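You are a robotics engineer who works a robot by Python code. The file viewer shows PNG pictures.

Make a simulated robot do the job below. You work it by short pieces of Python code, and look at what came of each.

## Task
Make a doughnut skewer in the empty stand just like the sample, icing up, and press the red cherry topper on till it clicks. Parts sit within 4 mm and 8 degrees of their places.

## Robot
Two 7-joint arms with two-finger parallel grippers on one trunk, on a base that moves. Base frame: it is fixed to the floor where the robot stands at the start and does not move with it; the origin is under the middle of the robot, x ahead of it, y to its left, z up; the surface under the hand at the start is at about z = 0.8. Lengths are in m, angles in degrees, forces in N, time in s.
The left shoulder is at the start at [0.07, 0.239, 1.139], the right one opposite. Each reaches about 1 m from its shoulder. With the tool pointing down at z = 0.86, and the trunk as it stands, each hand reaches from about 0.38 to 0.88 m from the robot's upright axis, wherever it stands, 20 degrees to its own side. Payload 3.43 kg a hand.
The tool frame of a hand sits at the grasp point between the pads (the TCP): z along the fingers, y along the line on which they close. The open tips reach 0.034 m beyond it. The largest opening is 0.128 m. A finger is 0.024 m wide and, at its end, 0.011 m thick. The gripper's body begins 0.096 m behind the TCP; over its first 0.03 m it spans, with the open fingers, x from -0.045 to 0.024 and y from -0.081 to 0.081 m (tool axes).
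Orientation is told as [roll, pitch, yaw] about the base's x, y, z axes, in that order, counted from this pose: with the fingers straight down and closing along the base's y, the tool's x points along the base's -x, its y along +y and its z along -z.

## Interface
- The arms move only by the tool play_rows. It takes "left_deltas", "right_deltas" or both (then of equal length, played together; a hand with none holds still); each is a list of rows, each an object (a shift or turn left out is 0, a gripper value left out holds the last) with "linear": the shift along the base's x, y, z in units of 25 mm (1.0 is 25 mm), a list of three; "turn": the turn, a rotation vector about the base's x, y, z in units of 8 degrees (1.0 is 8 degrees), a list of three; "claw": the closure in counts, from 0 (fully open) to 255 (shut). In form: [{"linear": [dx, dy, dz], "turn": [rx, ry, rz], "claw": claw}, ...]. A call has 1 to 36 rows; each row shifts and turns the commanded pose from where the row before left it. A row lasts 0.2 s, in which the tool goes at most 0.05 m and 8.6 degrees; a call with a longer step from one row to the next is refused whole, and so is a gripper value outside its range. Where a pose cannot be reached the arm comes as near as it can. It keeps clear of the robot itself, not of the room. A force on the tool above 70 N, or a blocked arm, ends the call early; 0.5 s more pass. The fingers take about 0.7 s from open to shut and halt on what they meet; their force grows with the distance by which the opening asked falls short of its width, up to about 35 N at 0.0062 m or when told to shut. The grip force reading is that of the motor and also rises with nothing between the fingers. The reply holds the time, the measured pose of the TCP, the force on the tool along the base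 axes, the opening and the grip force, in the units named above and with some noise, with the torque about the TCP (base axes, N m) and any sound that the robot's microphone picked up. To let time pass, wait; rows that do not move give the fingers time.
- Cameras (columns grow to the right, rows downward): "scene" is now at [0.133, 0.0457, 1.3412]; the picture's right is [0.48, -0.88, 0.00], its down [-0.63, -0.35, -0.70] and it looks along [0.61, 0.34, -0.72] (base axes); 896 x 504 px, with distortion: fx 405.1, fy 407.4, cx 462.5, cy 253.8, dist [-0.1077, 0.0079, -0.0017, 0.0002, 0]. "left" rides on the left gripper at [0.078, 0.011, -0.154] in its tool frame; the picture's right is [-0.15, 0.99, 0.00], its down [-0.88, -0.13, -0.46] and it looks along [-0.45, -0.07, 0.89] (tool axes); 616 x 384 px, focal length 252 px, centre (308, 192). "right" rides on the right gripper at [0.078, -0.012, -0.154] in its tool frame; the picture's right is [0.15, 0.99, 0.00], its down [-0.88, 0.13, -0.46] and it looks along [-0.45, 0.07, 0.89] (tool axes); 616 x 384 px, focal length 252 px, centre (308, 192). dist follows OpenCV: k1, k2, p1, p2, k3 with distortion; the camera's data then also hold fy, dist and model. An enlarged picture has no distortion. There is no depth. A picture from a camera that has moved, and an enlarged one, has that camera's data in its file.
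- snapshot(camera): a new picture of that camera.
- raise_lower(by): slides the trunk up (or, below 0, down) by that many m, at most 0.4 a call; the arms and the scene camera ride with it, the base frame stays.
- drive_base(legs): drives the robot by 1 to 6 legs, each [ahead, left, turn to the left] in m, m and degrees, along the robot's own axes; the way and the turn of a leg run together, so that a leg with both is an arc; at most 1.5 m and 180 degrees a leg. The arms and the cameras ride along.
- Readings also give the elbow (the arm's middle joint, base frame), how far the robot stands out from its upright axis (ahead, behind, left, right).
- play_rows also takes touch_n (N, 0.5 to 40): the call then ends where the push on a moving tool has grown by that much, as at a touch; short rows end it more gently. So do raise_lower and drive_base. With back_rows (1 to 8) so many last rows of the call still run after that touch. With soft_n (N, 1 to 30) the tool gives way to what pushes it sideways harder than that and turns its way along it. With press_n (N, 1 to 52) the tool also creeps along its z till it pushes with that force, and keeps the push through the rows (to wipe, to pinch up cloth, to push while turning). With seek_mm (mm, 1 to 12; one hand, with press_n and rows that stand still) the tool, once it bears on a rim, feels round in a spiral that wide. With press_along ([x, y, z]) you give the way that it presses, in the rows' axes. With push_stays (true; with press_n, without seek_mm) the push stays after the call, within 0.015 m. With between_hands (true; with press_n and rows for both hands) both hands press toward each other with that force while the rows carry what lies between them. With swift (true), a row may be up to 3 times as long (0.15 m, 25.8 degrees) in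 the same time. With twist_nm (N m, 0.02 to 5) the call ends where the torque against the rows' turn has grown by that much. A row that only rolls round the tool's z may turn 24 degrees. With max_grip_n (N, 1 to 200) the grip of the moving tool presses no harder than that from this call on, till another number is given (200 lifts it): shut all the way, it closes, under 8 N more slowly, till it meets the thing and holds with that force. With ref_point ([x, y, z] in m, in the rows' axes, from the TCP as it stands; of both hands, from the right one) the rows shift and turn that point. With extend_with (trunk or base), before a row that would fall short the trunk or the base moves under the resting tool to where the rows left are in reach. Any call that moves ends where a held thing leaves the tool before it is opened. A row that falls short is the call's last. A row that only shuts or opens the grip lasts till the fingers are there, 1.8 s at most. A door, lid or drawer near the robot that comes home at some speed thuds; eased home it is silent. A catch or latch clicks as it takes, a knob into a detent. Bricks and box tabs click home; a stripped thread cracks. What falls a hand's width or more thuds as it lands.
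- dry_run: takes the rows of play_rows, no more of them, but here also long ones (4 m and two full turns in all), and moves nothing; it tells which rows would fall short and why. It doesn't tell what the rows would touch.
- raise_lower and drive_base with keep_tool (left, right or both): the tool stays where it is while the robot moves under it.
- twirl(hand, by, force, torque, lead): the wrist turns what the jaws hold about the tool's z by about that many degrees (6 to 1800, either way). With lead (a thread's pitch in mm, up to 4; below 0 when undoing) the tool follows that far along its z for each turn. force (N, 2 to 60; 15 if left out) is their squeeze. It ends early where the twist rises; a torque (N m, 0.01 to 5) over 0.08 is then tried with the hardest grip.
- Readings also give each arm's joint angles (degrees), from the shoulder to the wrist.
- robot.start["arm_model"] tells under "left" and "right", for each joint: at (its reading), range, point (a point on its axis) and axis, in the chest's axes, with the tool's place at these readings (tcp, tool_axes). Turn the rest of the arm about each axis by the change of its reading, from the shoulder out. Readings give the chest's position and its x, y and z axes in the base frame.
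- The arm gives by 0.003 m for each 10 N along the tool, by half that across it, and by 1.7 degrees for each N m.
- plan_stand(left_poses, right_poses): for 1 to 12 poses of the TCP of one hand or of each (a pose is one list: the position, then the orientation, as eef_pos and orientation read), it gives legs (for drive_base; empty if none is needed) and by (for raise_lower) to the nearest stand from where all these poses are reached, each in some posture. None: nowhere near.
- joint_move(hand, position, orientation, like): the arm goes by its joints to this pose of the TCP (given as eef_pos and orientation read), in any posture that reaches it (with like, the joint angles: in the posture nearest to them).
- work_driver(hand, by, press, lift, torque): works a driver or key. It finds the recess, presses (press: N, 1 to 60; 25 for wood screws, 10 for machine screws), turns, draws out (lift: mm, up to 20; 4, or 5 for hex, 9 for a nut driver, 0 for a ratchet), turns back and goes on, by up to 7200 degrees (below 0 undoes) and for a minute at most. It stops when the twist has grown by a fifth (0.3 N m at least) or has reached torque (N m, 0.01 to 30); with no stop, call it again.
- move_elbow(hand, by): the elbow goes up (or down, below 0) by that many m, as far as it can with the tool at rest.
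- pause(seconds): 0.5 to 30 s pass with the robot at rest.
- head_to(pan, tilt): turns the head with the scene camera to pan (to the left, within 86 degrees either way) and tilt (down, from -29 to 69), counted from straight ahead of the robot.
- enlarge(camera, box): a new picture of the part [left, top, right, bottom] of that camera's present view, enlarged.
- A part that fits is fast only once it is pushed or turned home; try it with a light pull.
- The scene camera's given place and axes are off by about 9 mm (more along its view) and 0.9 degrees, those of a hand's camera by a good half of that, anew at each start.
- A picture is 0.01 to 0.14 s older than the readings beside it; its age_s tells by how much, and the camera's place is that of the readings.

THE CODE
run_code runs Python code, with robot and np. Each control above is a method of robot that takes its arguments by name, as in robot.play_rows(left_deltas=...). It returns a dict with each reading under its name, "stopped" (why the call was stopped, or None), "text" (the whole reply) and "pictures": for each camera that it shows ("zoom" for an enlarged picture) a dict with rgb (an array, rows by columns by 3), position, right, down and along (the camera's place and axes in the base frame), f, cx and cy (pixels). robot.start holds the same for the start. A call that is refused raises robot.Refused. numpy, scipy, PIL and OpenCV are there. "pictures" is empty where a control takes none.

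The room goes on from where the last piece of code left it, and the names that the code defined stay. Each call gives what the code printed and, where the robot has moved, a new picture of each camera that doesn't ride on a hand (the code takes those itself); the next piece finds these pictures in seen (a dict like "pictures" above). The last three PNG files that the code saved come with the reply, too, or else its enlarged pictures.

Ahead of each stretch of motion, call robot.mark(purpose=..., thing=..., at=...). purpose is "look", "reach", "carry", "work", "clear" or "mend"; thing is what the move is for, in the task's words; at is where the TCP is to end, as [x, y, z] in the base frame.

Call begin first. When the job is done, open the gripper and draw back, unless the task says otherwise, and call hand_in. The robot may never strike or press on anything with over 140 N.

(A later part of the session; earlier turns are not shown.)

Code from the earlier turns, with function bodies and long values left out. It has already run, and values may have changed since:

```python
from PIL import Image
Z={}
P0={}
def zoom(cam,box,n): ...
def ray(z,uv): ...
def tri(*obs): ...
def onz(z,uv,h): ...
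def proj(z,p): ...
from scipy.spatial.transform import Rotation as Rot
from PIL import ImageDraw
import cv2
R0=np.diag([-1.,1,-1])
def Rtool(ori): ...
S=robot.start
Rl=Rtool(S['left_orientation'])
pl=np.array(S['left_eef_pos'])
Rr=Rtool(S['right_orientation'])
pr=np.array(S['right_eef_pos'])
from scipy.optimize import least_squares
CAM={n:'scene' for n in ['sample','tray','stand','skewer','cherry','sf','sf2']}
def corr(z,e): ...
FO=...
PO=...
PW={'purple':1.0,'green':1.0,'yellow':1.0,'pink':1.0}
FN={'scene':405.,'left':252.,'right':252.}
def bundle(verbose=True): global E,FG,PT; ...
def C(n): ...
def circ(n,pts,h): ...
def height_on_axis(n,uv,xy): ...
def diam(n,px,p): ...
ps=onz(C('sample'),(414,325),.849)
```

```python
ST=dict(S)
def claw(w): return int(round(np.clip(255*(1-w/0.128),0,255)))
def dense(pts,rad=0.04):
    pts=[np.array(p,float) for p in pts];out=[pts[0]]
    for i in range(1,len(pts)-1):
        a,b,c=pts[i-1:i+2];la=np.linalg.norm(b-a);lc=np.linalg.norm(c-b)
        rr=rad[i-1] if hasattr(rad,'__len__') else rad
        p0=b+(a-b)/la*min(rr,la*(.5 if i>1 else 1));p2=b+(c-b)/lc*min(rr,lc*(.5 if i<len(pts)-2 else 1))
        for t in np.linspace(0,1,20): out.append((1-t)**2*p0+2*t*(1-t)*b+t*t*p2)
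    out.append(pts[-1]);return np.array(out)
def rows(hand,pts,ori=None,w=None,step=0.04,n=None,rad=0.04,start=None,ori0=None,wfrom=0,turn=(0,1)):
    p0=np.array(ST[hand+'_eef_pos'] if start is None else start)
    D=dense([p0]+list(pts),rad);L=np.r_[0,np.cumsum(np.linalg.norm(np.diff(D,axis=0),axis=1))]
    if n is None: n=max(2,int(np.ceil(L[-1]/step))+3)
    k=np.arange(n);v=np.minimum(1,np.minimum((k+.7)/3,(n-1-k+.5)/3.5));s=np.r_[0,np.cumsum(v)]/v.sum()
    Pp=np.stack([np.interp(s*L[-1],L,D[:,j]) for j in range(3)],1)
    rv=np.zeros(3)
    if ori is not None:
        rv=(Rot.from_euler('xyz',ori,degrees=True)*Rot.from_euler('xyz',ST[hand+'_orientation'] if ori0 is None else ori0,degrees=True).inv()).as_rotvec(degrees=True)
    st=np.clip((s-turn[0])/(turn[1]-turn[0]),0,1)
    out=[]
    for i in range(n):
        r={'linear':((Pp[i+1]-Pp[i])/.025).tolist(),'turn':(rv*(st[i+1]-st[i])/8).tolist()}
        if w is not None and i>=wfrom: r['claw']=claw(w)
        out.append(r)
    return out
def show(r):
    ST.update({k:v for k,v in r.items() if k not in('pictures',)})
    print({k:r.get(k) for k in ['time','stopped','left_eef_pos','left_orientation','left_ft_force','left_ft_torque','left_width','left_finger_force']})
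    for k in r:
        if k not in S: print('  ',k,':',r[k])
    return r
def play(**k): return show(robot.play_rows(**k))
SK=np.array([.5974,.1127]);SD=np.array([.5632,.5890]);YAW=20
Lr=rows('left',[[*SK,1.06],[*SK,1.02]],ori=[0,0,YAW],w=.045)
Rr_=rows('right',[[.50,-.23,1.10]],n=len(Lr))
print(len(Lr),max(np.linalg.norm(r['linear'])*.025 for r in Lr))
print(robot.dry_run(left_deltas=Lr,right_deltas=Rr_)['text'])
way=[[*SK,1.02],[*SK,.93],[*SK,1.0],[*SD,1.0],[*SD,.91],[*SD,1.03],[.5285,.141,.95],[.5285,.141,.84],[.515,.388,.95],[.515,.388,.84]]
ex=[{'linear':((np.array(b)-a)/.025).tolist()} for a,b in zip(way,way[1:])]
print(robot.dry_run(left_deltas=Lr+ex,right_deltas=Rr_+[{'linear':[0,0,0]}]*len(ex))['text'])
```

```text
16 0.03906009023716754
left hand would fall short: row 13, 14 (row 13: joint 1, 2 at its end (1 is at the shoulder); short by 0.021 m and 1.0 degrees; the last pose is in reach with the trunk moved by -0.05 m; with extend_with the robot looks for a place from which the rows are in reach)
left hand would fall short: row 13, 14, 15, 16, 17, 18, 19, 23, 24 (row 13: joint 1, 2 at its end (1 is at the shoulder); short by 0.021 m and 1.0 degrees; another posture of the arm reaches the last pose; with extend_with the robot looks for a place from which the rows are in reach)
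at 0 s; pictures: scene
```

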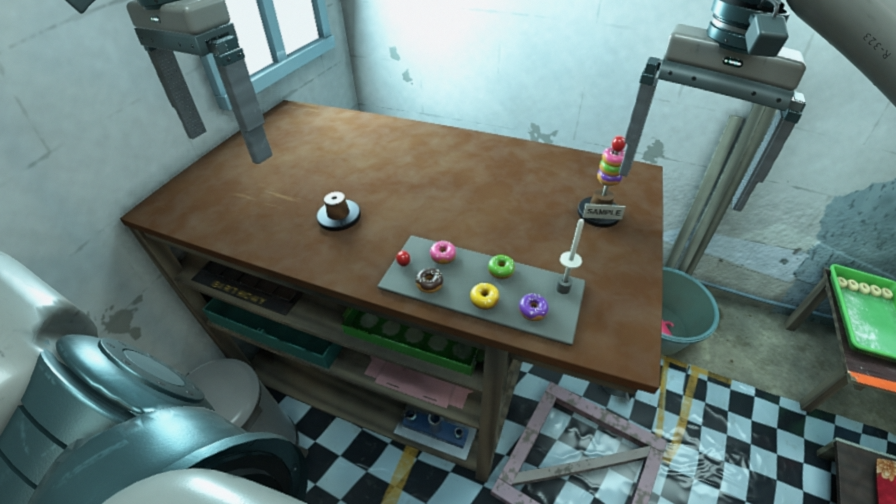

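```python
AM=S['arm_model']['left'];chest=np.array(S['chest position']);CA=np.array(S['chest axes']).T
def fk(q):
    R=np.eye(3);t=np.zeros(3);J=[]
    for i in range(7):
        a=np.array(AM['axis'][i]);a=a/np.linalg.norm(a);p=np.array(AM['point'][i])
        J.append(chest+CA@(R@p+t))
        Ri=Rot.from_rotvec(a*np.radians(q[i]-AM['at'][i])).as_matrix()
        t=R@(p-Ri@p)+t;R=R@Ri
    return chest+CA@(R@np.array(AM['tcp'])+t),CA@R@np.array(AM['tool_axes']).T,np.array(J)
RG=np.array(AM['range'])
print(fk(AM['at'])[:2])
def ik(p,ori,q0,ez=None,w=1e-4):
    def f(q):
        a,R,J=fk(q)
        return np.r_[(a-p)*10,Rot.from_matrix(R@Rtool(ori).T).as_rotvec()*3,(q-q0)*w,[] if ez is None else [(J[3,2]-ez)*1.]]
    s=least_squares(f,np.clip(q0,RG[:,0]+.1,RG[:,1]-.1),bounds=(RG[:,0],RG[:,1]))
    return s.x,np.linalg.norm(s.fun[:6])
for yaw in (0,20):
  for ez in (1.05,1.10,1.15):
    print('yaw',yaw,'ez',ez)
    q=np.array([80,30,60,80,85,-100,90.])
    for p in [[*SK,1.02],[*SK,.93],[*SD,1.02],[*SD,.91],[.5285,.141,.84],[.515,.388,.84]]:
        q,e=ik(np.array(p),[0,0,yaw],q,ez);print(np.round(p,2),np.round(q),round(e,4),np.round(fk(q)[2][3],2))
print(robot.plan_stand(left_poses=[[*p,0,0,0] for p in way]))
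```

```text
(array([0.36695776, 0.52737492, 1.12314302]), array([[-1.00001696e+00, -1.91360000e-04,  2.10000000e-03],
       [-2.10070000e-04,  1.00000513e+00,  8.00000000e-04],
       [-2.09962000e-03,  8.00640000e-04, -1.00002209e+00]]))
yaw 0 ez 1.05
[0.6  0.11 1.02] [  84.   25.  -63.   98.   88. -115.   72.] 0.0086 [0.47 0.39 1.11]
[0.6  0.11 0.93] [  75.   26.  -64.  101.   80. -111.   70.] 0.0 [0.46 0.4  1.05]
[0.56 0.59 1.02] [  77.   68.  -52.   84.   82. -115.   13.] 0.009 [0.26 0.63 1.12]
[0.56 0.59 0.91] [  55.   66.  -38.   87.   75. -108.   12.] 0.0 [0.24 0.62 1.05]
[0.53 0.14 0.84] [ 75.  36. -81. 115.  79. -95.  78.] 0.0 [0.43 0.46 1.05]
[0.52 0.39 0.84] [ 61.  64. -63. 115.  79. -95.  47.] 0.0 [0.26 0.61 1.05]
yaw 0 ez 1.1
[0.6  0.11 1.02] [  84.   25.  -63.   98.   88. -115.   72.] 0.002 [0.47 0.39 1.11]
[0.6  0.11 0.93] [  83.   28.  -76.  101.   86. -102.   71.] 0.0 [0.46 0.42 1.1 ]
[0.56 0.59 1.02] [  77.   68.  -52.   84.   82. -115.   13.] 0.0023 [0.26 0.63 1.12]
[0.56 0.59 0.91] [ 71.  71. -63.  87.  84. -98.  14.] 0.0 [0.23 0.64 1.1 ]
[0.53 0.14 0.84] [ 84.  36. -93. 115.  83. -87.  79.] 0.0 [0.43 0.47 1.1 ]
[0.52 0.39 0.84] [ 78.  66. -85. 115.  83. -87.  49.] 0.0 [0.27 0.62 1.1 ]
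yaw 0 ez 1.15
[0.6  0.11 1.02] [  90.   27.  -72.   98.   93. -108.   72.] 0.0 [0.47 0.41 1.15]
[0.6  0.11 0.93] [ 91.  29. -88. 101.  92. -93.  72.] 0.0 [0.46 0.42 1.15]
[0.56 0.59 1.02] [  90.   70.  -72.   84.   88. -109.   14.] 0.0 [0.24 0.63 1.15]
[0.56 0.59 0.91] [ 95.  73. -96.  87.  92. -89.  14.] 0.0 [0.23 0.64 1.15]
[0.53 0.14 0.84] [  93.   35. -104.  115.   87.  -78.   80.] 0.0 [0.44 0.46 1.15]
[0.52 0.39 0.84] [  96.   66. -108.  115.   87.  -78.   49.] 0.0 [0.28 0.62 1.15]
yaw 20 ez 1.05
[0.6  0.11 1.02] [  84.   25.  -63.   98.   88. -115.   92.] 0.0086 [0.47 0.39 1.11]
[0.6  0.11 0.93] [  75.   26.  -64.  101.   80. -111.   90.] 0.0 [0.46 0.4  1.05]
[0.56 0.59 1.02] [  77.   68.  -52.   84.   82. -115.   33.] 0.009 [0.26 0.63 1.12]
[0.56 0.59 0.91] [  55.   66.  -38.   87.   75. -108.   32.] 0.0 [0.24 0.62 1.05]
[0.53 0.14 0.84] [ 75.  36. -81. 115.  79. -95.  98.] 0.0 [0.43 0.46 1.05]
[0.52 0.39 0.84] [ 61.  64. -63. 115.  79. -95.  67.] 0.0 [0.26 0.61 1.05]
yaw 20 ez 1.1
[0.6  0.11 1.02] [  84.   25.  -63.   98.   88. -115.   92.] 0.002 [0.47 0.39 1.11]
[0.6  0.11 0.93] [  83.   28.  -76.  101.   86. -102.   91.] 0.0 [0.46 0.42 1.1 ]
[0.56 0.59 1.02] [  77.   68.  -52.   84.   82. -115.   33.] 0.0023 [0.26 0.63 1.12]
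[0.56 0.59 0.91] [ 71.  71. -63.  87.  84. -98.  34.] 0.0 [0.23 0.64 1.1 ]
[0.53 0.14 0.84] [ 84.  36. -93. 115.  83. -87.  99.] 0.0 [0.43 0.47 1.1 ]
[0.52 0.39 0.84] [ 78.  66. -85. 115.  83. -87.  69.] 0.0 [0.27 0.62 1.1 ]
yaw 20 ez 1.15
[0.6  0.11 1.02] [  90.   27.  -72.   98.   93. -108.   92.] 0.0 [0.47 0.41 1.15]
[0.6  0.11 0.93] [ 91.  29. -88. 101.  92. -93.  92.] 0.0 [0.46 0.42 1.15]
[0.56 0.59 1.02] [  90.   70.  -72.   84.   88. -109.   34.] 0.0 [0.24 0.63 1.15]
[0.56 0.59 0.91] [ 95.  73. -96.  87.  92. -89.  34.] 0.0 [0.23 0.64 1.15]
[0.53 0.14 0.84] [  93.   35. -104.  115.   87.  -78.  100.] 0.0 [0.44 0.46 1.15]
[0.52 0.39 0.84] [  96.   66. -108.  115.   87.  -78.   69.] 0.0 [0.28 0.62 1.15]
{'stopped': None, 'text': 'legs: [[0.075, 0.0, 0.0]]\nby: 0.0', 'legs': [[0.075, 0.0, 0.0]], 'by': 0.0, 'pictures': {}}
at 0 s; pictures: scene
```

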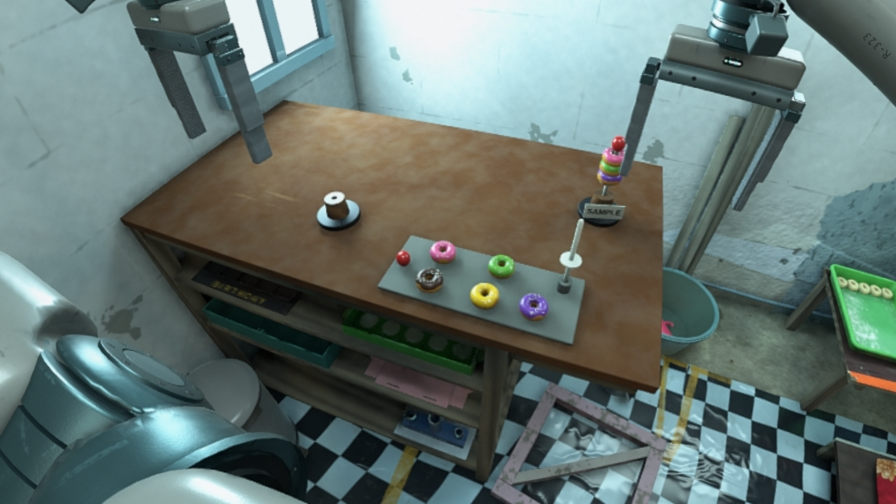

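```python
q1,e=ik(np.array([*SK,1.03]),[0,0,YAW],np.array([90,27,-72,98,93,-108,92.]),1.19);print(np.round(q1),e)
q0=np.array(AM['at'])
for t in np.linspace(0,1,11):
    a,R,J=fk(q0+(q1-q0)*t);print(round(t,1),np.round(a,3),np.round(Rot.from_matrix(R@R0.T).as_euler('xyz',degrees=True)),np.round(J[3],2))
# walls on the left
sc=dict(S['pictures']['scene'])
def und(uv):
    K=np.array([[sc['f'],0,sc['cx']],[0,sc['fy'],sc['cy']],[0,0,1]]);return cv2.undistortPoints(np.array([[uv]],float),K,sc['dist'],P=K)[0,0]
for uv in [(122,218),(287,100),(662,167),(658,386)]: print(np.round(onz(sc,und(uv),.8),2))
```

```text
[  97.   28.  -80.   98.   98. -102.   91.] 3.0499383517075166e-06
0.0 [0.367 0.527 1.123] [ 0. -0.  0.] [0.04 0.62 1.34]
0.1 [0.374 0.537 1.084] [-7. -1.  8.] [0.04 0.65 1.28]
0.2 [0.393 0.53  1.044] [-14.   1.  14.] [0.06 0.66 1.21]
0.3 [0.421 0.505 1.008] [-19.   5.  18.] [0.1  0.67 1.15]
0.4 [0.456 0.465 0.982] [-22.   8.  19.] [0.15 0.66 1.11]
0.5 [0.492 0.414 0.967] [-23.  11.  19.] [0.21 0.64 1.08]
0.6 [0.526 0.354 0.964] [-22.  13.  19.] [0.27 0.61 1.07]
0.7 [0.555 0.29  0.971] [-18.  13.  18.] [0.33 0.58 1.08]
0.8 [0.576 0.227 0.986] [-13.  12.  18.] [0.39 0.53 1.1 ]
0.9 [0.59  0.167 1.007] [-7.  7. 19.] [0.43 0.47 1.14]
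1.0 [0.597 0.113 1.03 ] [ 0. -0. 20.] [0.46 0.41 1.19]
[0.32 1.02 0.8 ]
[0.91 1.1  0.8 ]
[1.08 0.01 0.8 ]
[ 0.5  -0.08  0.8 ]
at 0 s; pictures: none, as the robot has not moved
```

```python
robot.mark(purpose='clear',thing='right hand, out of the way of the skewer',at=[.52,-.24,1.10])
r=play(right_deltas=rows('right',[[.52,-.24,1.10]]));print(r['right_eef_pos'],r['right_elbow'])
if r['stopped'] is None:
    q1,e=ik(np.array([*SK,1.09]),[0,0,YAW],np.array([97,27,-72,98,93,-108,92.]),1.22);print(np.round(q1),e)
    robot.mark(purpose='reach',thing='skewer',at=[*SK,.935])
    r=show(robot.joint_move(hand='left',position=[*SK,1.09],orientation=[0,0,YAW],like=q1.tolist()))
    print(r['text'])
```

```text
{'time': 3.3, 'stopped': None, 'left_eef_pos': [0.3689, 0.5305, 1.121], 'left_orientation': [-0.2, 0.2, 0.1], 'left_ft_force': [-0.2, 0.3, 0.4], 'left_ft_torque': [-0.02, 0.02, -0.02], 'left_width': 0.1283, 'left_finger_force': 0.0}
   right joints allow a turn about the tool's z of : [300.0, -60.0]
[0.5184, -0.2404, 1.1006] [0.3654, -0.5322, 1.2477]
[ 101.   27.  -77.   94.  101. -107.   90.] 2.349529076127211e-06
{'time': 9.5, 'stopped': None, 'left_eef_pos': [0.5976, 0.1121, 1.0889], 'left_orientation': [-0.1, 0.0, 19.9], 'left_ft_force': [0.4, -0.2, 0.1], 'left_ft_torque': [0.0, 0.0, -0.01], 'left_width': 0.1283, 'left_finger_force': 0.0}
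time: 9.5
left_eef_pos: [0.5976, 0.1121, 1.0889]
left_orientation: [-0.1, 0.0, 19.9]
left_ft_force: [0.4, -0.2, 0.1]
left_ft_torque: [0.0, 0.0, -0.01]
left_width: 0.1283
left_finger_force: 0.0
left_joint angles: [101.8, 27.0, -77.4, 94.7, 102.3, -106.6, 90.7]
left_elbow: [0.4531, 0.407, 1.2252]
right_eef_pos: [0.5194, -0.2432, 1.101]
right_orientation: [0.0, 0.1, 0.0]
right_ft_force: [-0.7, 0.8, 0.0]
right_ft_torque: [-0.01, -0.02, -0.01]
right_width: 0.1281
right_finger_force: 0.1
right_joint angles: [110.3, 47.2, -84.2, 112.0, -69.1, 103.6, -112.0]
right_elbow: [0.3631, -0.5303, 1.2464]
trunk travel left (down, up): [-0.619, 0.321]
robot x, y, heading: [0.0034, -0.0012, -0.2]
stands out: [0.648, 0.299, 0.481, 0.605]
chest position: [0.0044, 0.0007, 1.1362]
chest axes: [[1.0, 0.0, -0.0043], [0.0, 1.0, 0.0005], [0.0043, -0.0005, 1.0]]
head pan, tilt: [28.8, 45.6]
at 9 s; pictures: scene
```

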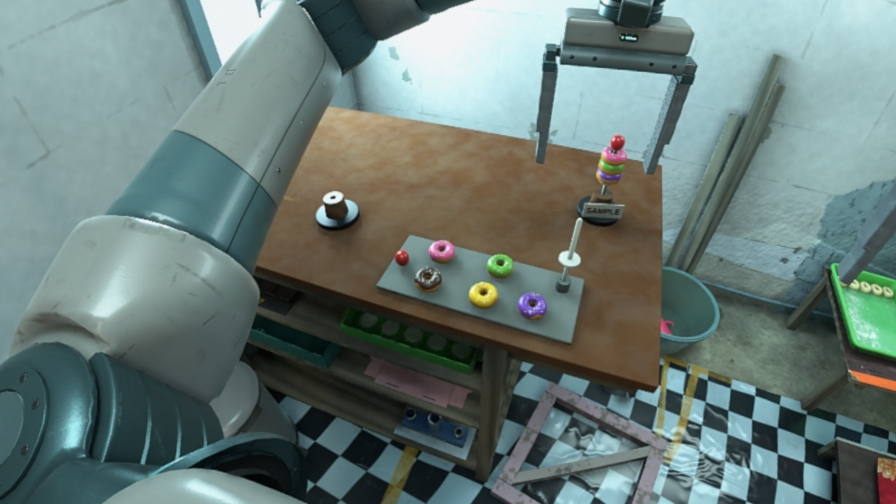

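```python
def zoom(cam,box,n,save=True):
    r=robot.enlarge(camera=cam,box=[float(b) for b in box])
    z=r['pictures']['zoom'];Z[n]=z;CAM[n]=cam
    z['tcp']=np.array(ST['left_eef_pos']);z['R']=Rtool(ST['left_orientation'])
    if save: Image.fromarray(z['rgb']).save(n+'.png')
    return z
def snap(cam,n,save=False):
    z=robot.snapshot(camera=cam)['pictures'][cam];Z[n]=z;CAM[n]=cam
    if save: Image.fromarray(z['rgb']).save(n+'.png')
    return z
def look(cam,p,half,n,save=True):
    z=snap(cam,'_'+cam);c=corr(z,E[cam]);q=np.array(p)-c['position'];w=q@c['along'];x=q@c['right']/w;y=q@c['down']/w
    if 'dist' in z:
        r2=x*x+y*y;k=1+z['dist'][0]*r2+z['dist'][1]*r2*r2;x*=k;y*=k
    u=z['cx']+z['f']*x;v=z['cy']+z.get('fy',z['f'])*y;h=half/w*z['f'];H,W=z['rgb'].shape[:2]
    return zoom(cam,[max(0,u-h),max(0,v-h),min(W,u+h),min(H,v+h)],n,save)
def overlay(n,circles=(),points=(),scale=1):
    im=Image.fromarray(Z[n]['rgb']);im=im.resize((im.width*scale,im.height*scale),Image.LANCZOS);d=ImageDraw.Draw(im);c=C(n)
    for p,r in circles:
        for t in np.linspace(0,2*np.pi,36,endpoint=False):
            u,v=proj(c,np.array(p)+[r*np.cos(t),r*np.sin(t),0])*scale;d.ellipse([u-1,v-1,u+1,v+1],fill='red')
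    for p in points:
        u,v=proj(c,p)*scale;d.ellipse([u-2,v-2,u+2,v+2],fill='blue')
    im.save(n+'.png')
look('left',[*SK,.91],.045,'a1');overlay('a1',[(PT['disc'],.0172)],[PT['tip']])
look('left',[.55,.19,.82],.085,'a2');overlay('a2',[],[PT[k] for k in ['purple','green','yellow']])
look('left',[.53,.36,.82],.085,'a3');overlay('a3',[],[PT[k] for k in ['pink','cherry','c3','c4']])
print(proj(C('a1'),PT['tip']),proj(C('a1'),PT['disc']))
```

```text
[309.68098378 251.39889261] [307.32299114 163.47828594]
at 9 s; pictures: a1.png, a2.png, a3.png
```

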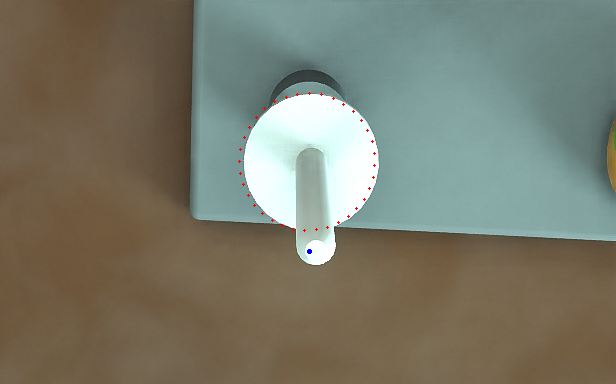

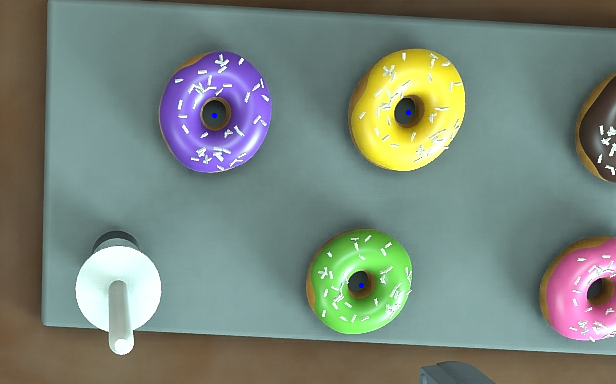

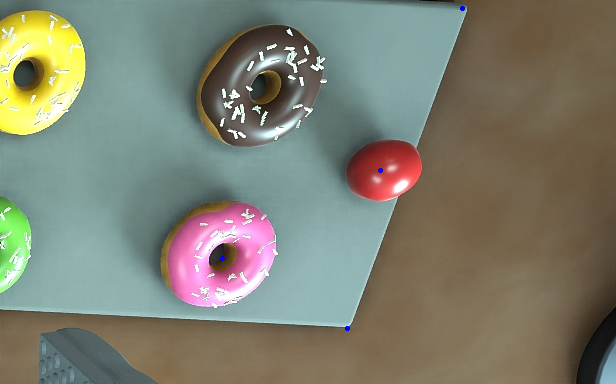

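```python
PO['tip'].append(('a1',(316,252)));PO['disc'].append(('a1',(311.5,163)))
PO['cherry'].append(('a3',(384,170)));PO['c3'].append(('a3',(466,9)));PO['c4'].append(('a3',(350,327)));PO['c2'].append(('a1',(191,219)))
s=bundle()
p=np.array(ST['left_eef_pos']);R=Rtool(ST['left_orientation'])
look('scene',p+[0,0,-.03],.045,'sf3')
cs=[p+R@np.array([sx*(.012+FG[0]),sy*(.1283/2+FG[1]),.034]) for sx in (1,-1) for sy in (1,-1)]
overlay('sf3',[],cs);print(np.round(proj(C('sf3'),np.array(cs))))
look('scene',[.836,.115,.91],.085,'sample3');
```

```text
chi2 24.021962911305856 64 max 1.6117537310006425 14
scene [-4.5  3.3 -6.8] [ 0.52 -0.42 -0.1 ] [2.6 2.1 0.9]
left [-3.   1.5  0.7] [ 0.43 -0.23 -0.29] [0.5 0.7 1.2]
right [-0.7 -2.9 -7.1] [0.12 0.18 0.04] [0.6 0.8 1.3]
finger [-0.32  0.34  0.1 ]
tip [0.5975 0.1132 0.9612] [0.6 0.4 1.3]
disc [0.597 0.113 0.879] [0.8 0.5 1.6]
purple [0.5281 0.1411 0.8253] [1.3 1.1 2.2]
green [0.5827 0.2246 0.8261] [1.9 2.  3.6]
yellow [0.5102 0.2206 0.8258] [1.3 1.2 2.1]
pink [0.5636 0.3333 0.8255] [1.4 1.4 2.2]
cherry [0.5147 0.3882 0.8186] [0.9 0.8 1.4]
c1 [0.4997 0.0627 0.8046] [1.  0.6 1.6]
c2 [0.6367 0.0845 0.804 ] [1.1 0.6 2.2]
c3 [0.4479 0.3982 0.8038] [0.9 0.8 1.4]
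c4 [0.5844 0.4194 0.8052] [0.9 0.8 1.5]
stand [0.5626 0.5886 0.8498] [1.5 1.1 2.1]
[[ 88. 280.]
 [811. 339.]
 [ 90. 213.]
 [791. 268.]]
at 9 s; pictures: sf3.png, sample3.png
```

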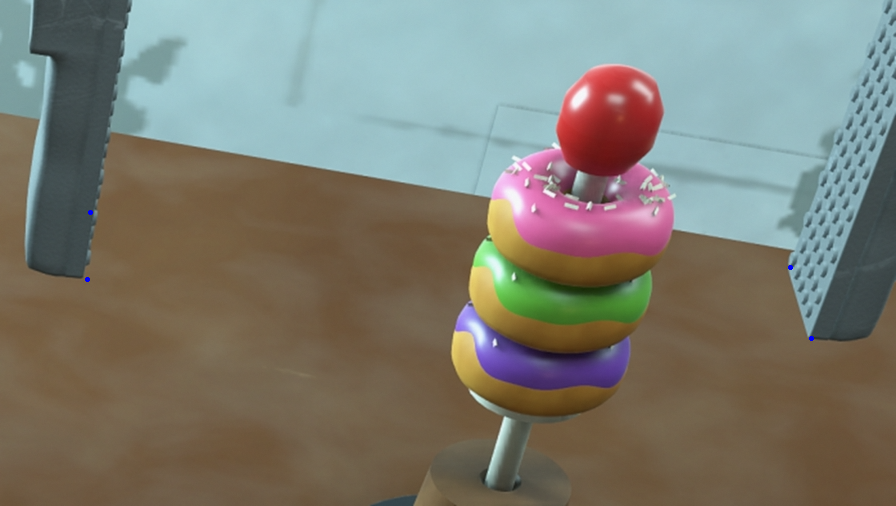

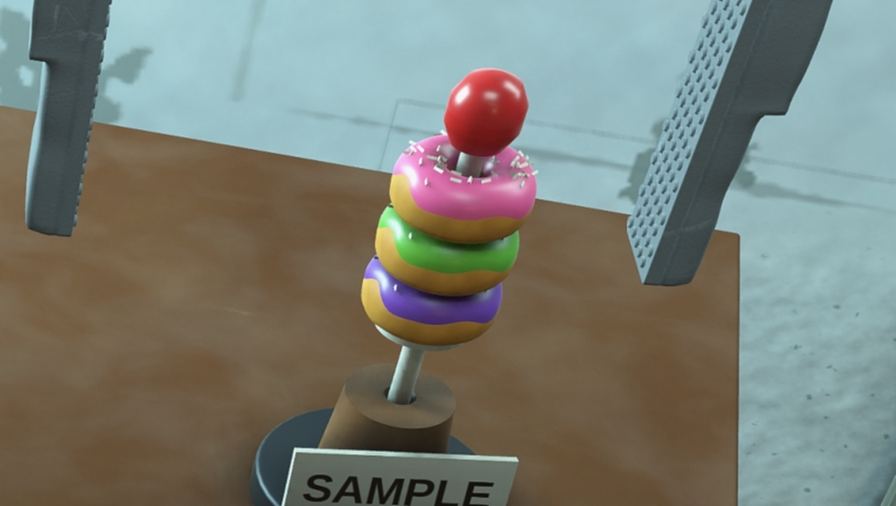

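```python
FO+= [('sf3',p,R,.1283,1,-1,(811,337)),('sf3',p,R,.1283,-1,-1,(791,267)),('sf3',p,R,.1283,1,1,(84,277))]
SK=np.array([.5973,.1131])
robot.mark(purpose='reach',thing='skewer',at=[*SK,.935])
r=play(left_deltas=rows('left',[[*SK,.935]],ori=[0,0,YAW],w=.032,step=.03))
look('left',[*SK,.92],.04,'b1');overlay('b1',[(PT['disc'],.0172)],[PT['tip']])
look('scene',[*SK,.90],.07,'b2');overlay('b2',[(PT['disc'],.0172)],[PT['tip']])
print(proj(C('b1'),PT['tip']),proj(C('b1'),PT['disc']))
```

```text
{'time': 11.7, 'stopped': None, 'left_eef_pos': [0.5976, 0.1151, 0.9352], 'left_orientation': [0.1, 0.0, 20.1], 'left_ft_force': [-0.3, -0.5, 0.1], 'left_ft_torque': [-0.02, 0.02, -0.01], 'left_width': 0.0315, 'left_finger_force': 0.0}
   left joints allow a turn about the tool's z of : [260.0, -80.0]
[312.38037763 295.53306648] [305.44643734 122.3373469 ]
at 12 s; pictures: scene, b1.png, b2.png
```

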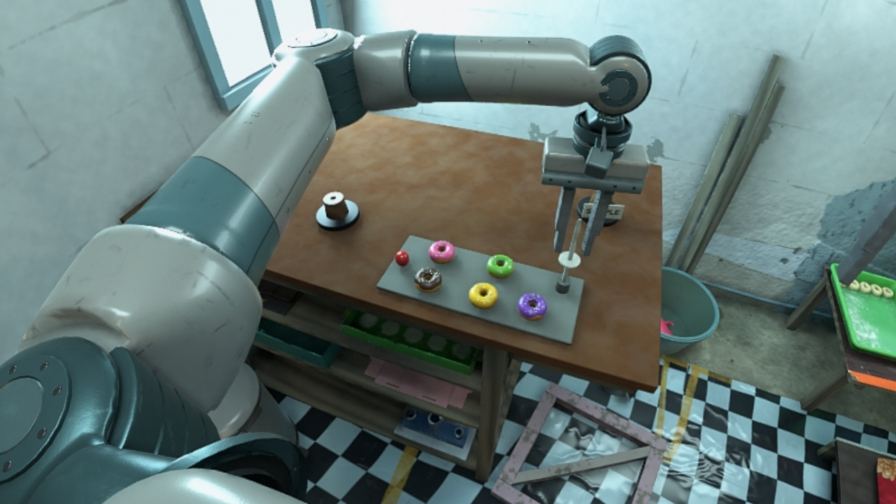

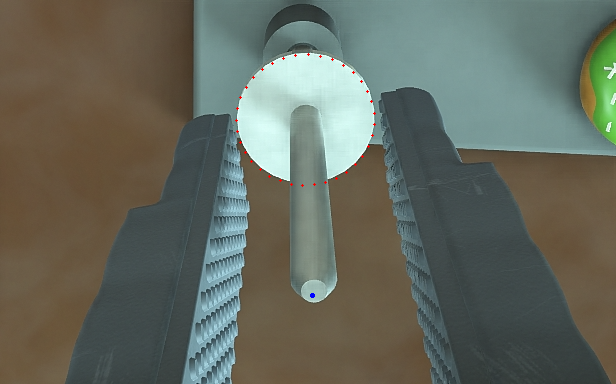

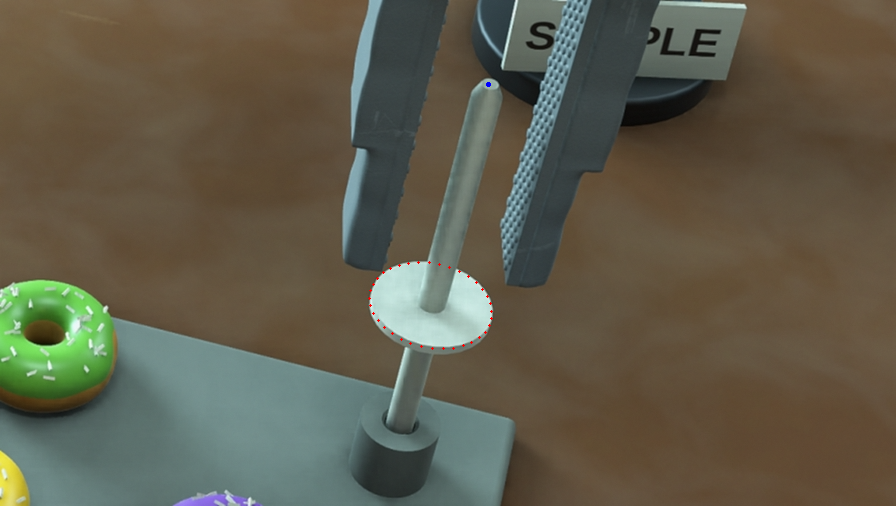

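```python
r=robot.snapshot(camera='left');print(r['text'])
def tcp_from(z):
    M0=np.stack([P0['left'][k] for k in('right','down','along')],1);M=np.stack([z[k] for k in('right','down','along')],1)
    R=M@M0.T@Rl;p=z['position']-R@Rl.T@(P0['left']['position']-pl)
    return p,Rot.from_matrix(R@R0.T).as_euler('xyz',degrees=True)
for z in (Z['a1'],Z['b1'],r['pictures']['left']): print([np.round(a,4) for a in tcp_from(z)])
```

```text
taken
[array([0.5965, 0.1138, 1.0911]), array([-0.2517,  0.2615, 20.0732])]
[array([0.5953, 0.1139, 0.9371]), array([-0.0702,  0.3345, 20.1639])]
[array([0.5953, 0.1139, 0.9371]), array([-0.0702,  0.3345, 20.1639])]
at 12 s; pictures: none, as the robot has not moved
```

```python
r=show(robot.pause(seconds=.5));print(r['chest position'],r['chest axes'])
def offs(z,p,ori): return np.round(Rtool(ori).T@(z['position']-np.array(p)),4), np.round(Rtool(ori).T@z['along'],4),np.round(Rtool(ori).T@z['right'],4)
for i in range(2):
    z=snap('left','t');print(z['position'],z['along'],offs(z,r['left_eef_pos'],r['left_orientation']))
print(Z['b1']['position'],Z['b1']['along'],offs(Z['b1'],[0.5976, 0.1151, 0.9352],[0.1, 0.0, 20.1]))
print(offs(Z['a1'],[0.5976, 0.1121, 1.0889],[-0.1, 0.0, 19.9]),offs(P0['left'],pl,S['left_orientation']))
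look('left',[*SK,.92],.04,'b3');overlay('b3',[(PT['disc'],.0172)],[PT['tip']])
```

```text
{'time': 12.2, 'stopped': None, 'left_eef_pos': [0.5975, 0.1152, 0.9351], 'left_orientation': [0.1, 0.0, 20.1], 'left_ft_force': [-0.5, 1.1, -0.1], 'left_ft_torque': [0.0, 0.0, -0.03], 'left_width': 0.0315, 'left_finger_force': 0.1}
   left_mean force : [-0.42, -0.21, -0.4]
   right_mean force : [0.24, -0.25, 0.22]
[0.0054, 0.0001, 1.1387] [[1.0, 0.0, -0.0043], [0.0, 1.0, 0.0005], [0.0043, -0.0005, 1.0]]
[0.5196 0.0964 1.0898] [ 0.4423  0.0936 -0.892 ] (array([ 0.0796,  0.0094, -0.1547]), array([-0.4475, -0.0657,  0.8919]), array([-1.469e-01,  9.892e-01, -9.000e-04]))
[0.5196 0.0964 1.0898] [ 0.4423  0.0936 -0.892 ] (array([ 0.0796,  0.0094, -0.1547]), array([-0.4475, -0.0657,  0.8919]), array([-1.469e-01,  9.892e-01, -9.000e-04]))
[0.5197 0.0963 1.0899] [ 0.4422  0.0936 -0.8921] (array([ 0.0796,  0.0094, -0.1547]), array([-0.4474, -0.0656,  0.892 ]), array([-1.468e-01,  9.891e-01, -8.000e-04]))
(array([ 0.0777,  0.0115, -0.1549]), array([-0.4487, -0.0645,  0.8913]), array([-0.1448,  0.9895, -0.0013])) (array([ 0.0779,  0.0093, -0.1524]), array([-0.4526, -0.0636,  0.8895]), array([-0.1478,  0.989 , -0.0047]))
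at 12 s; pictures: scene, b3.png
```

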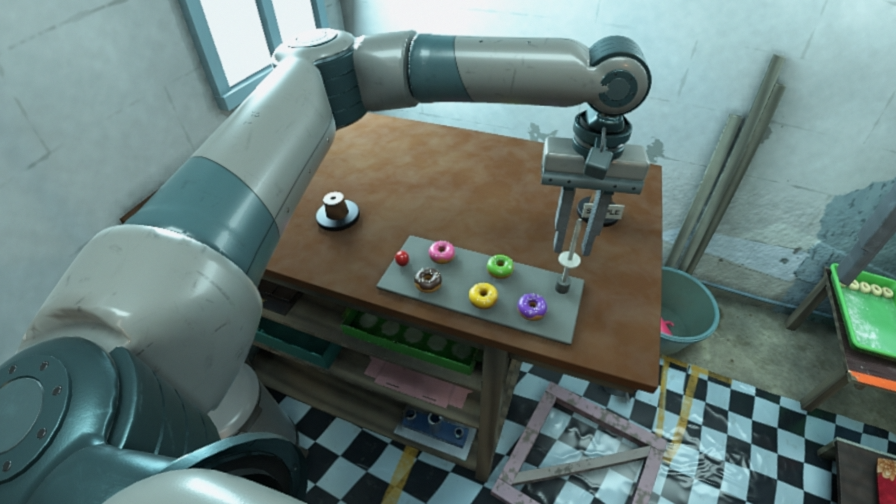

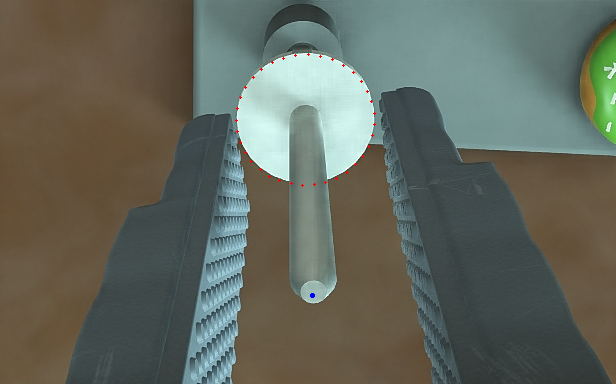

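```python
def nomM(s):
    al=np.array([-.4496,-.066*s,.8908]);ri=np.array([-.1462*s,.9893,0]);al/=np.linalg.norm(al);ri-=al*(ri@al);ri/=np.linalg.norm(ri)
    return np.stack([ri,np.cross(al,ri),al],1)
NOM={'left':(np.array([.078,.0114,-.154]),nomM(1)),'right':(np.array([.078,-.0116,-.154]),nomM(-1))}
def hand(z,h='left'):
    M=np.stack([z[k] for k in('right','down','along')],1);U,_,Vt=np.linalg.svd(M);M=U@Vt
    R=M@NOM[h][1].T;return z['position']-R@NOM[h][0],R
def eul(R): return np.round(Rot.from_matrix(R@R0.T).as_euler('xyz',degrees=True),2)
def now():
    p,R=hand(snap('left','t'));print('true',np.round(p,4),eul(R),'reading-true',np.round((ST['left_eef_pos']-p)*1000,1));return p,R
H={'lf1':hand(P0['left']),'lf2':hand(P0['left']),'sf':hand(P0['left']),'rf1':hand(P0['right'],'right'),'rf2':hand(P0['right'],'right'),'sf2':hand(P0['right'],'right'),'sf3':hand(Z['a1'])}
FO=[(o[0],*H[o[0]],*o[3:]) for o in FO]
hb=hand(Z['b1'])
FO+=[('b1',*hb,.0315,1,-1,(230,115)),('b1',*hb,.0315,1,1,(381,93)),('b2',*hb,.0315,1,-1,(507,285)),('b2',*hb,.0315,-1,-1,(501,228))]
PO['tip']+=[('b1',(314,291)),('b2',(489,85))];PO['disc']+=[('b1',(306,120)),('b2',(431,304))]
s=bundle();now();
```

```text
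chi2 39.58116180208195 86 max 2.0424978339160806 9
scene [-5.1 -0.5 -6.1] [ 0.14 -0.29 -0.19] [2.  1.7 0.8]
left [-4.1  2.5  1.3] [ 0.62 -0.26 -0.37] [0.3 0.5 1. ]
right [ 0.6  0.8 -6.8] [ 0.56 -0.07 -0.18] [0.6 0.7 1.1]
finger [-0.36  0.76  0.26]
tip [0.5979 0.1124 0.9609] [0.5 0.3 1.1]
disc [0.5972 0.112  0.879 ] [0.6 0.3 1.3]
purple [0.5281 0.1401 0.8251] [1.2 1.1 2.1]
green [0.5827 0.2236 0.8254] [1.8 1.9 3.5]
yellow [0.5101 0.2195 0.8255] [1.1 1.1 2. ]
pink [0.5633 0.332  0.8245] [1.3 1.4 2.1]
cherry [0.5145 0.3868 0.8177] [0.6 0.7 1.3]
c1 [0.4998 0.0616 0.8045] [0.7 0.5 1.5]
c2 [0.6367 0.0833 0.8036] [1.  0.6 2. ]
c3 [0.4476 0.3967 0.8032] [0.6 0.7 1.2]
c4 [0.5841 0.418  0.8038] [0.7 0.8 1.4]
stand [0.5631 0.5876 0.847 ] [1.4 1.1 2. ]
true [0.5963 0.1127 0.9356] [ 0.15  0.13 20.05] reading-true [ 1.2  2.5 -0.5]
at 12 s; pictures: none, as the robot has not moved
```

```python
robot.mark(purpose='reach',thing='skewer',at=[*SK,.935])
r=play(left_deltas=[{'linear':[.04,0,0],'claw':255},{'claw':255}],max_grip_n=25)
print(r['text'].split('right_eef_pos')[0][-300:])
p,R=now()
look('left',[*SK,.92],.04,'c1');overlay('c1',[(PT['disc'],.0172)],[PT['tip']])
```

```text
{'time': 13.5, 'stopped': None, 'left_eef_pos': [0.5973, 0.1142, 0.9371], 'left_orientation': [0.0, 0.4, 20.1], 'left_ft_force': [0.1, -0.3, 1.7], 'left_ft_torque': [-0.09, 0.02, 0.02], 'left_width': 0.0072, 'left_finger_force': 28.4}
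   left joints allow a turn about the tool's z of : [260.0, -80.0]
time: 13.5
left_eef_pos: [0.5973, 0.1142, 0.9371]
left_orientation: [0.0, 0.4, 20.1]
left_ft_force: [0.1, -0.3, 1.7]
left_ft_torque: [-0.09, 0.02, 0.02]
left_width: 0.0072
left_finger_force: 28.4
left_joint angles: [92.5, 29.7, -87.9, 101.3, 92.9, -92.8, 91.7]
left_elbow: [0.4578, 0.4256, 1.1555]

true [0.5977 0.113  0.9362] [ 0.    0.23 20.1 ] reading-true [-0.4  1.2  0.9]
at 14 s; pictures: scene, c1.png
```

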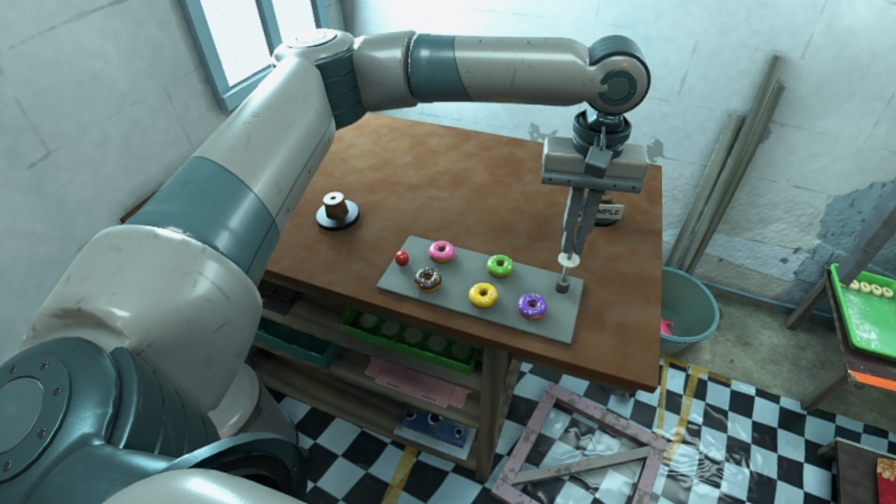

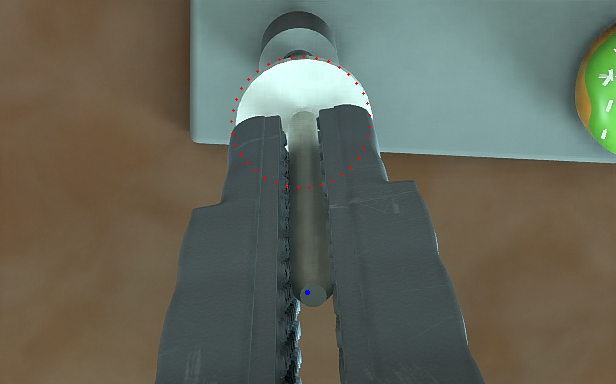

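```python
G_sk=(p.copy(),R.copy())
SD=PT['stand'][:2].copy()
robot.mark(purpose='carry',thing='skewer into the empty stand',at=[*SD,.94])
rw=rows('left',[[p[0],p[1],1.03],[*SD,1.03],[*SD,.998]],start=p,rad=[.05,.03],step=.035)
print(len(rw),robot.dry_run(left_deltas=rw)['text'])
r=play(left_deltas=rw)
p,R=now()
look('left',[*SD,.86],.045,'d1');overlay('d1',[(PT['stand'],.02),(PT['stand'],.006)])
look('scene',[*SD,.89],.075,'d2');overlay('d2',[(PT['stand'],.02),(PT['stand'],.006)],[p+R@[0,0,.132],p+R@[0,0,.057]])
look('scene',[*SD,.855],.025,'d3');overlay('d3',[(PT['stand'],.02)],[p+R@[0,0,.132]])
```

```text
20 every row is in reach
{'time': 18.8, 'stopped': None, 'left_eef_pos': [0.5646, 0.5888, 0.9982], 'left_orientation': [0.1, -0.1, 20.0], 'left_ft_force': [-0.1, -0.1, -0.5], 'left_ft_torque': [0.02, -0.01, 0.01], 'left_width': 0.0072, 'left_finger_force': 28.8}
   left joints allow a turn about the tool's z of : [200.0, -130.0]
true [0.565  0.5895 0.9987] [ 0.08 -0.18 20.06] reading-true [-0.4 -0.7 -0.5]
at 19 s; pictures: scene, d1.png, d2.png, d3.png
```

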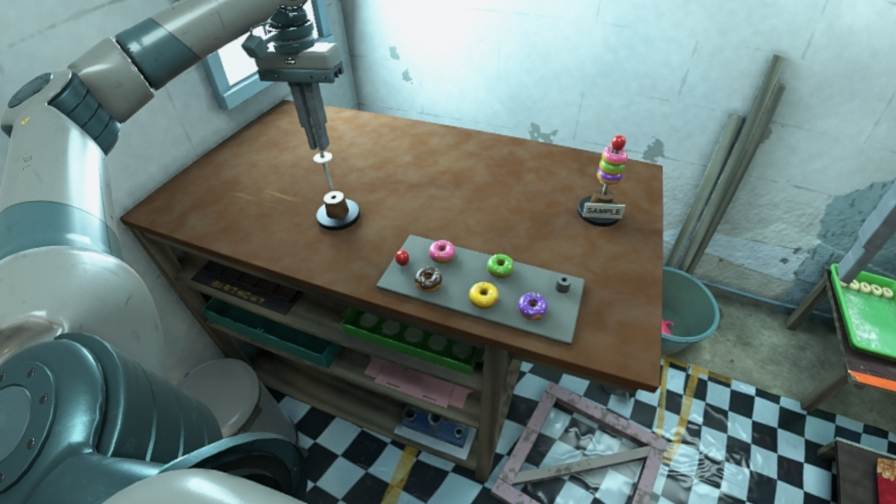

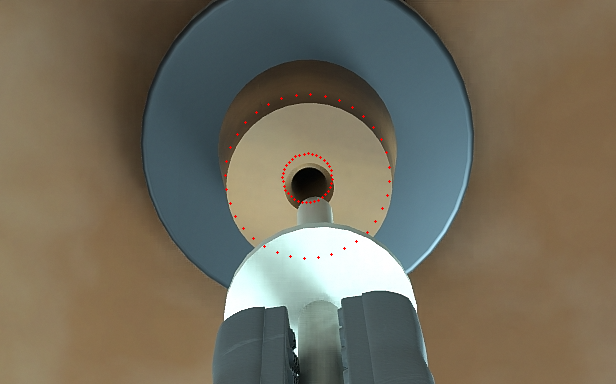

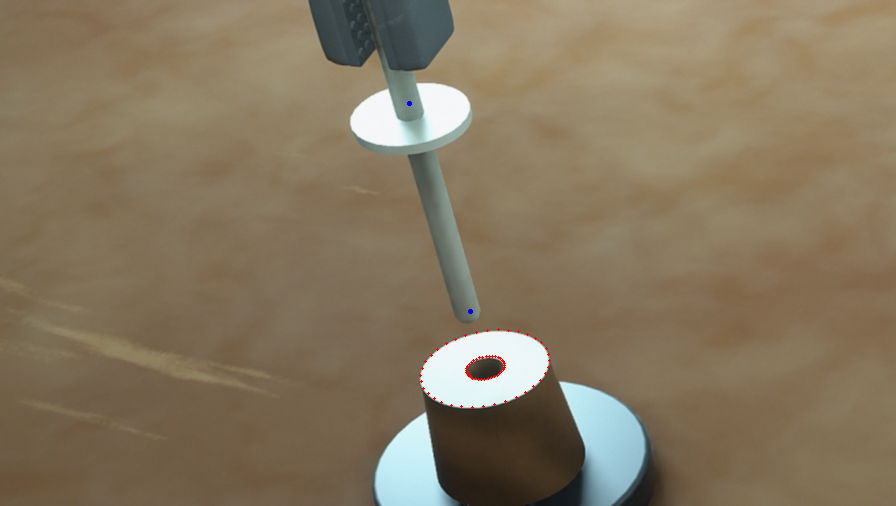

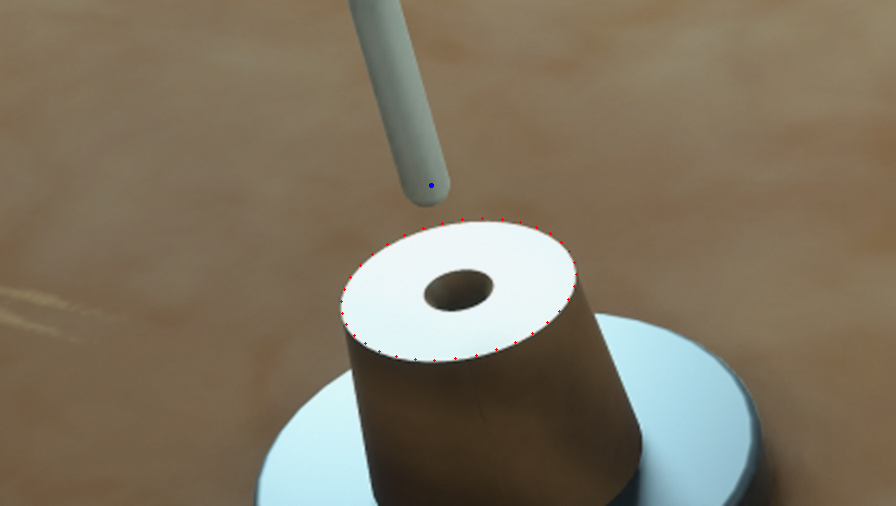

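```python
PO['stand']+=[('d1',(309.5,187)),('d3',(459,290))]
PO['foot']=[('d1',(315,214)),('d3',(425,184))]
PO['disc2']=[('d1',(320,321)),('d2',(411,115))]
s=bundle()
for k in('foot','disc2'):print(k,np.round(R.T@(PT[k]-p),4))
h=tri((C('d1'),(309.5,187)),(C('d3'),(459,290)));f_=tri((C('d1'),(315,214)),(C('d3'),(425,184)));print(h,f_,f_[0]-h[0])
print(circ('d1',[(226,188),(393,185),(308,103),(250,128),(368,127)],h[0][2]))
```

```text
chi2 43.73036069713375 92 max 1.8349397250647412 9
scene [-6.9  0.5 -6.1] [ 0.25 -0.13 -0.14] [1.7 1.6 0.8]
left [-4.1  2.3  0.8] [ 0.56 -0.25 -0.35] [0.3 0.5 1. ]
right [ 0.5  0.8 -7.1] [ 0.55 -0.07 -0.15] [0.6 0.7 1.1]
finger [-0.33  0.87  0.25]
tip [0.5978 0.1125 0.961 ] [0.5 0.3 1.1]
disc [0.5971 0.112  0.8793] [0.6 0.3 1.3]
purple [0.5281 0.1401 0.8256] [1.2 1.1 2.1]
green [0.5827 0.2235 0.826 ] [1.8 1.9 3.5]
yellow [0.5101 0.2195 0.826 ] [1.1 1.1 2. ]
pink [0.5635 0.3319 0.8251] [1.3 1.4 2.1]
cherry [0.5146 0.3868 0.8183] [0.6 0.7 1.2]
c1 [0.4996 0.0617 0.8049] [0.7 0.5 1.4]
c2 [0.6367 0.0833 0.804 ] [1.  0.6 2. ]
c3 [0.4478 0.3967 0.8038] [0.6 0.7 1.2]
c4 [0.5843 0.4179 0.8045] [0.7 0.8 1.3]
stand [0.565  0.5885 0.846 ] [0.6 0.5 1.4]
foot [0.5657 0.5899 0.8679] [0.7 0.6 1.7]
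disc2 [0.5662 0.59   0.9381] [0.6 0.5 1.5]
foot [-0.0004 -0.      0.1308]
disc2 [-0.0011 -0.      0.0606]
(array([0.5652, 0.5888, 0.8458]), [0.0002, 0.0002]) (array([0.5656, 0.59  , 0.8679]), [0.0003, 0.0003]) [0.0004 0.0012 0.0221]
(array([0.5657, 0.5887]), np.float64(0.0205), array([-0. ,  0. ,  0. ,  0. , -0.1]))
at 19 s; pictures: none, as the robot has not moved
```

```python
SD=np.array([.5651,.5886])
robot.mark(purpose='carry',thing='skewer into the empty stand',at=[*SD,.94])
rw=[{'linear':[-.0003/.025,-.0006/.025,-.005/.025]}]*2+[{'linear':[0,0,-.005/.025]}]*9+[{'linear':[0,0,-.0025/.025]}]*6
r=play(left_deltas=rw,touch_n=5)
p,R=now()
look('scene',[*SD,.88],.075,'e2');overlay('e2',[(PT['stand'],.02)],[p+R@[0,0,.0606]])
```

```text
{'time': 22.3, 'stopped': "stopped in row 15 (left hand): the force on the tool changed by as much as was asked; the commanded pose now lies on the row's line, as far along as the tool got", 'left_eef_pos': [0.5647, 0.5871, 0.9414], 'left_orientation': [0.1, -0.2, 20.0], 'left_ft_force': [1.4, 0.0, 1.7], 'left_ft_torque': [0.04, -0.03, 0.02], 'left_width': 0.0072, 'left_finger_force': 28.4}
   left joints allow a turn about the tool's z of : [200.0, -130.0]
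   stopped in row 15 (left hand) : the force on the tool changed by as much as was asked; the commanded pose now lies on the row's line, as far along as the tool got
true [0.5643 0.5876 0.9405] [ 0.07 -0.18 20.01] reading-true [ 0.4 -0.5  0.9]
at 22 s; pictures: scene, e2.png
```

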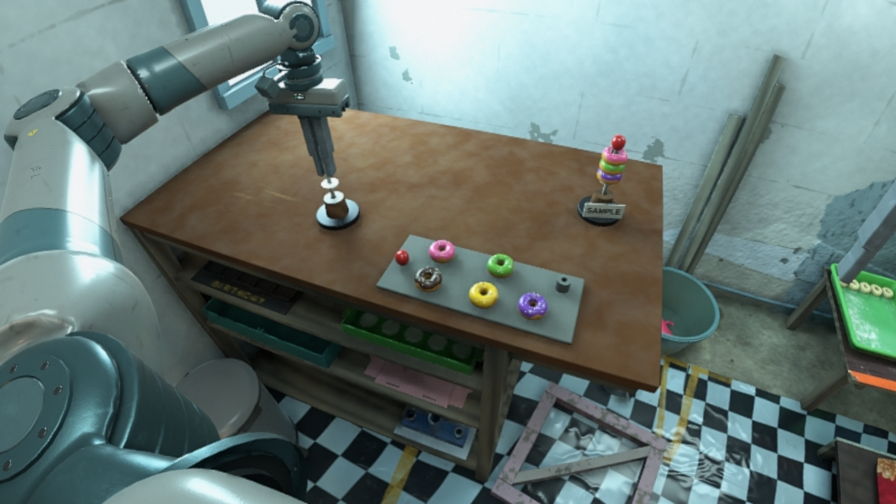

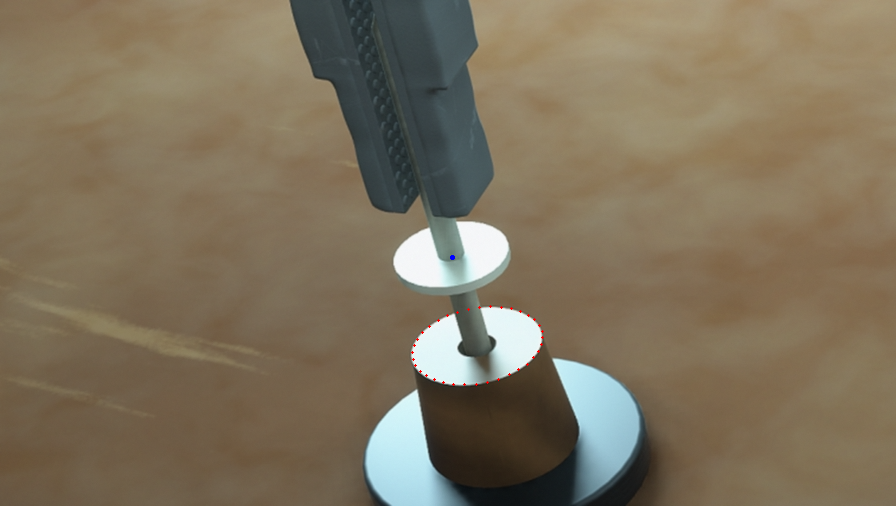

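```python
ps=tri((C('sample2'),(383,468)),(C('rs'),(306,221)));print(ps)
ps=onz(C('sf3'),(503,478),.846);print(ps)
overlay('sf3',[(ps,.02),([*ps[:2],.877],.0172)],[[*ps[:2],.962]])
print('cherry',height_on_axis('sf3',(610,120),ps[:2]))
```

```text
(array([0.838 , 0.1138, 0.8479]), [0.0006, 0.0006])
[0.84211317 0.11357164 0.846     ]
cherry [0.842  0.1146 0.9626]
at 22 s; pictures: sf3.png
```

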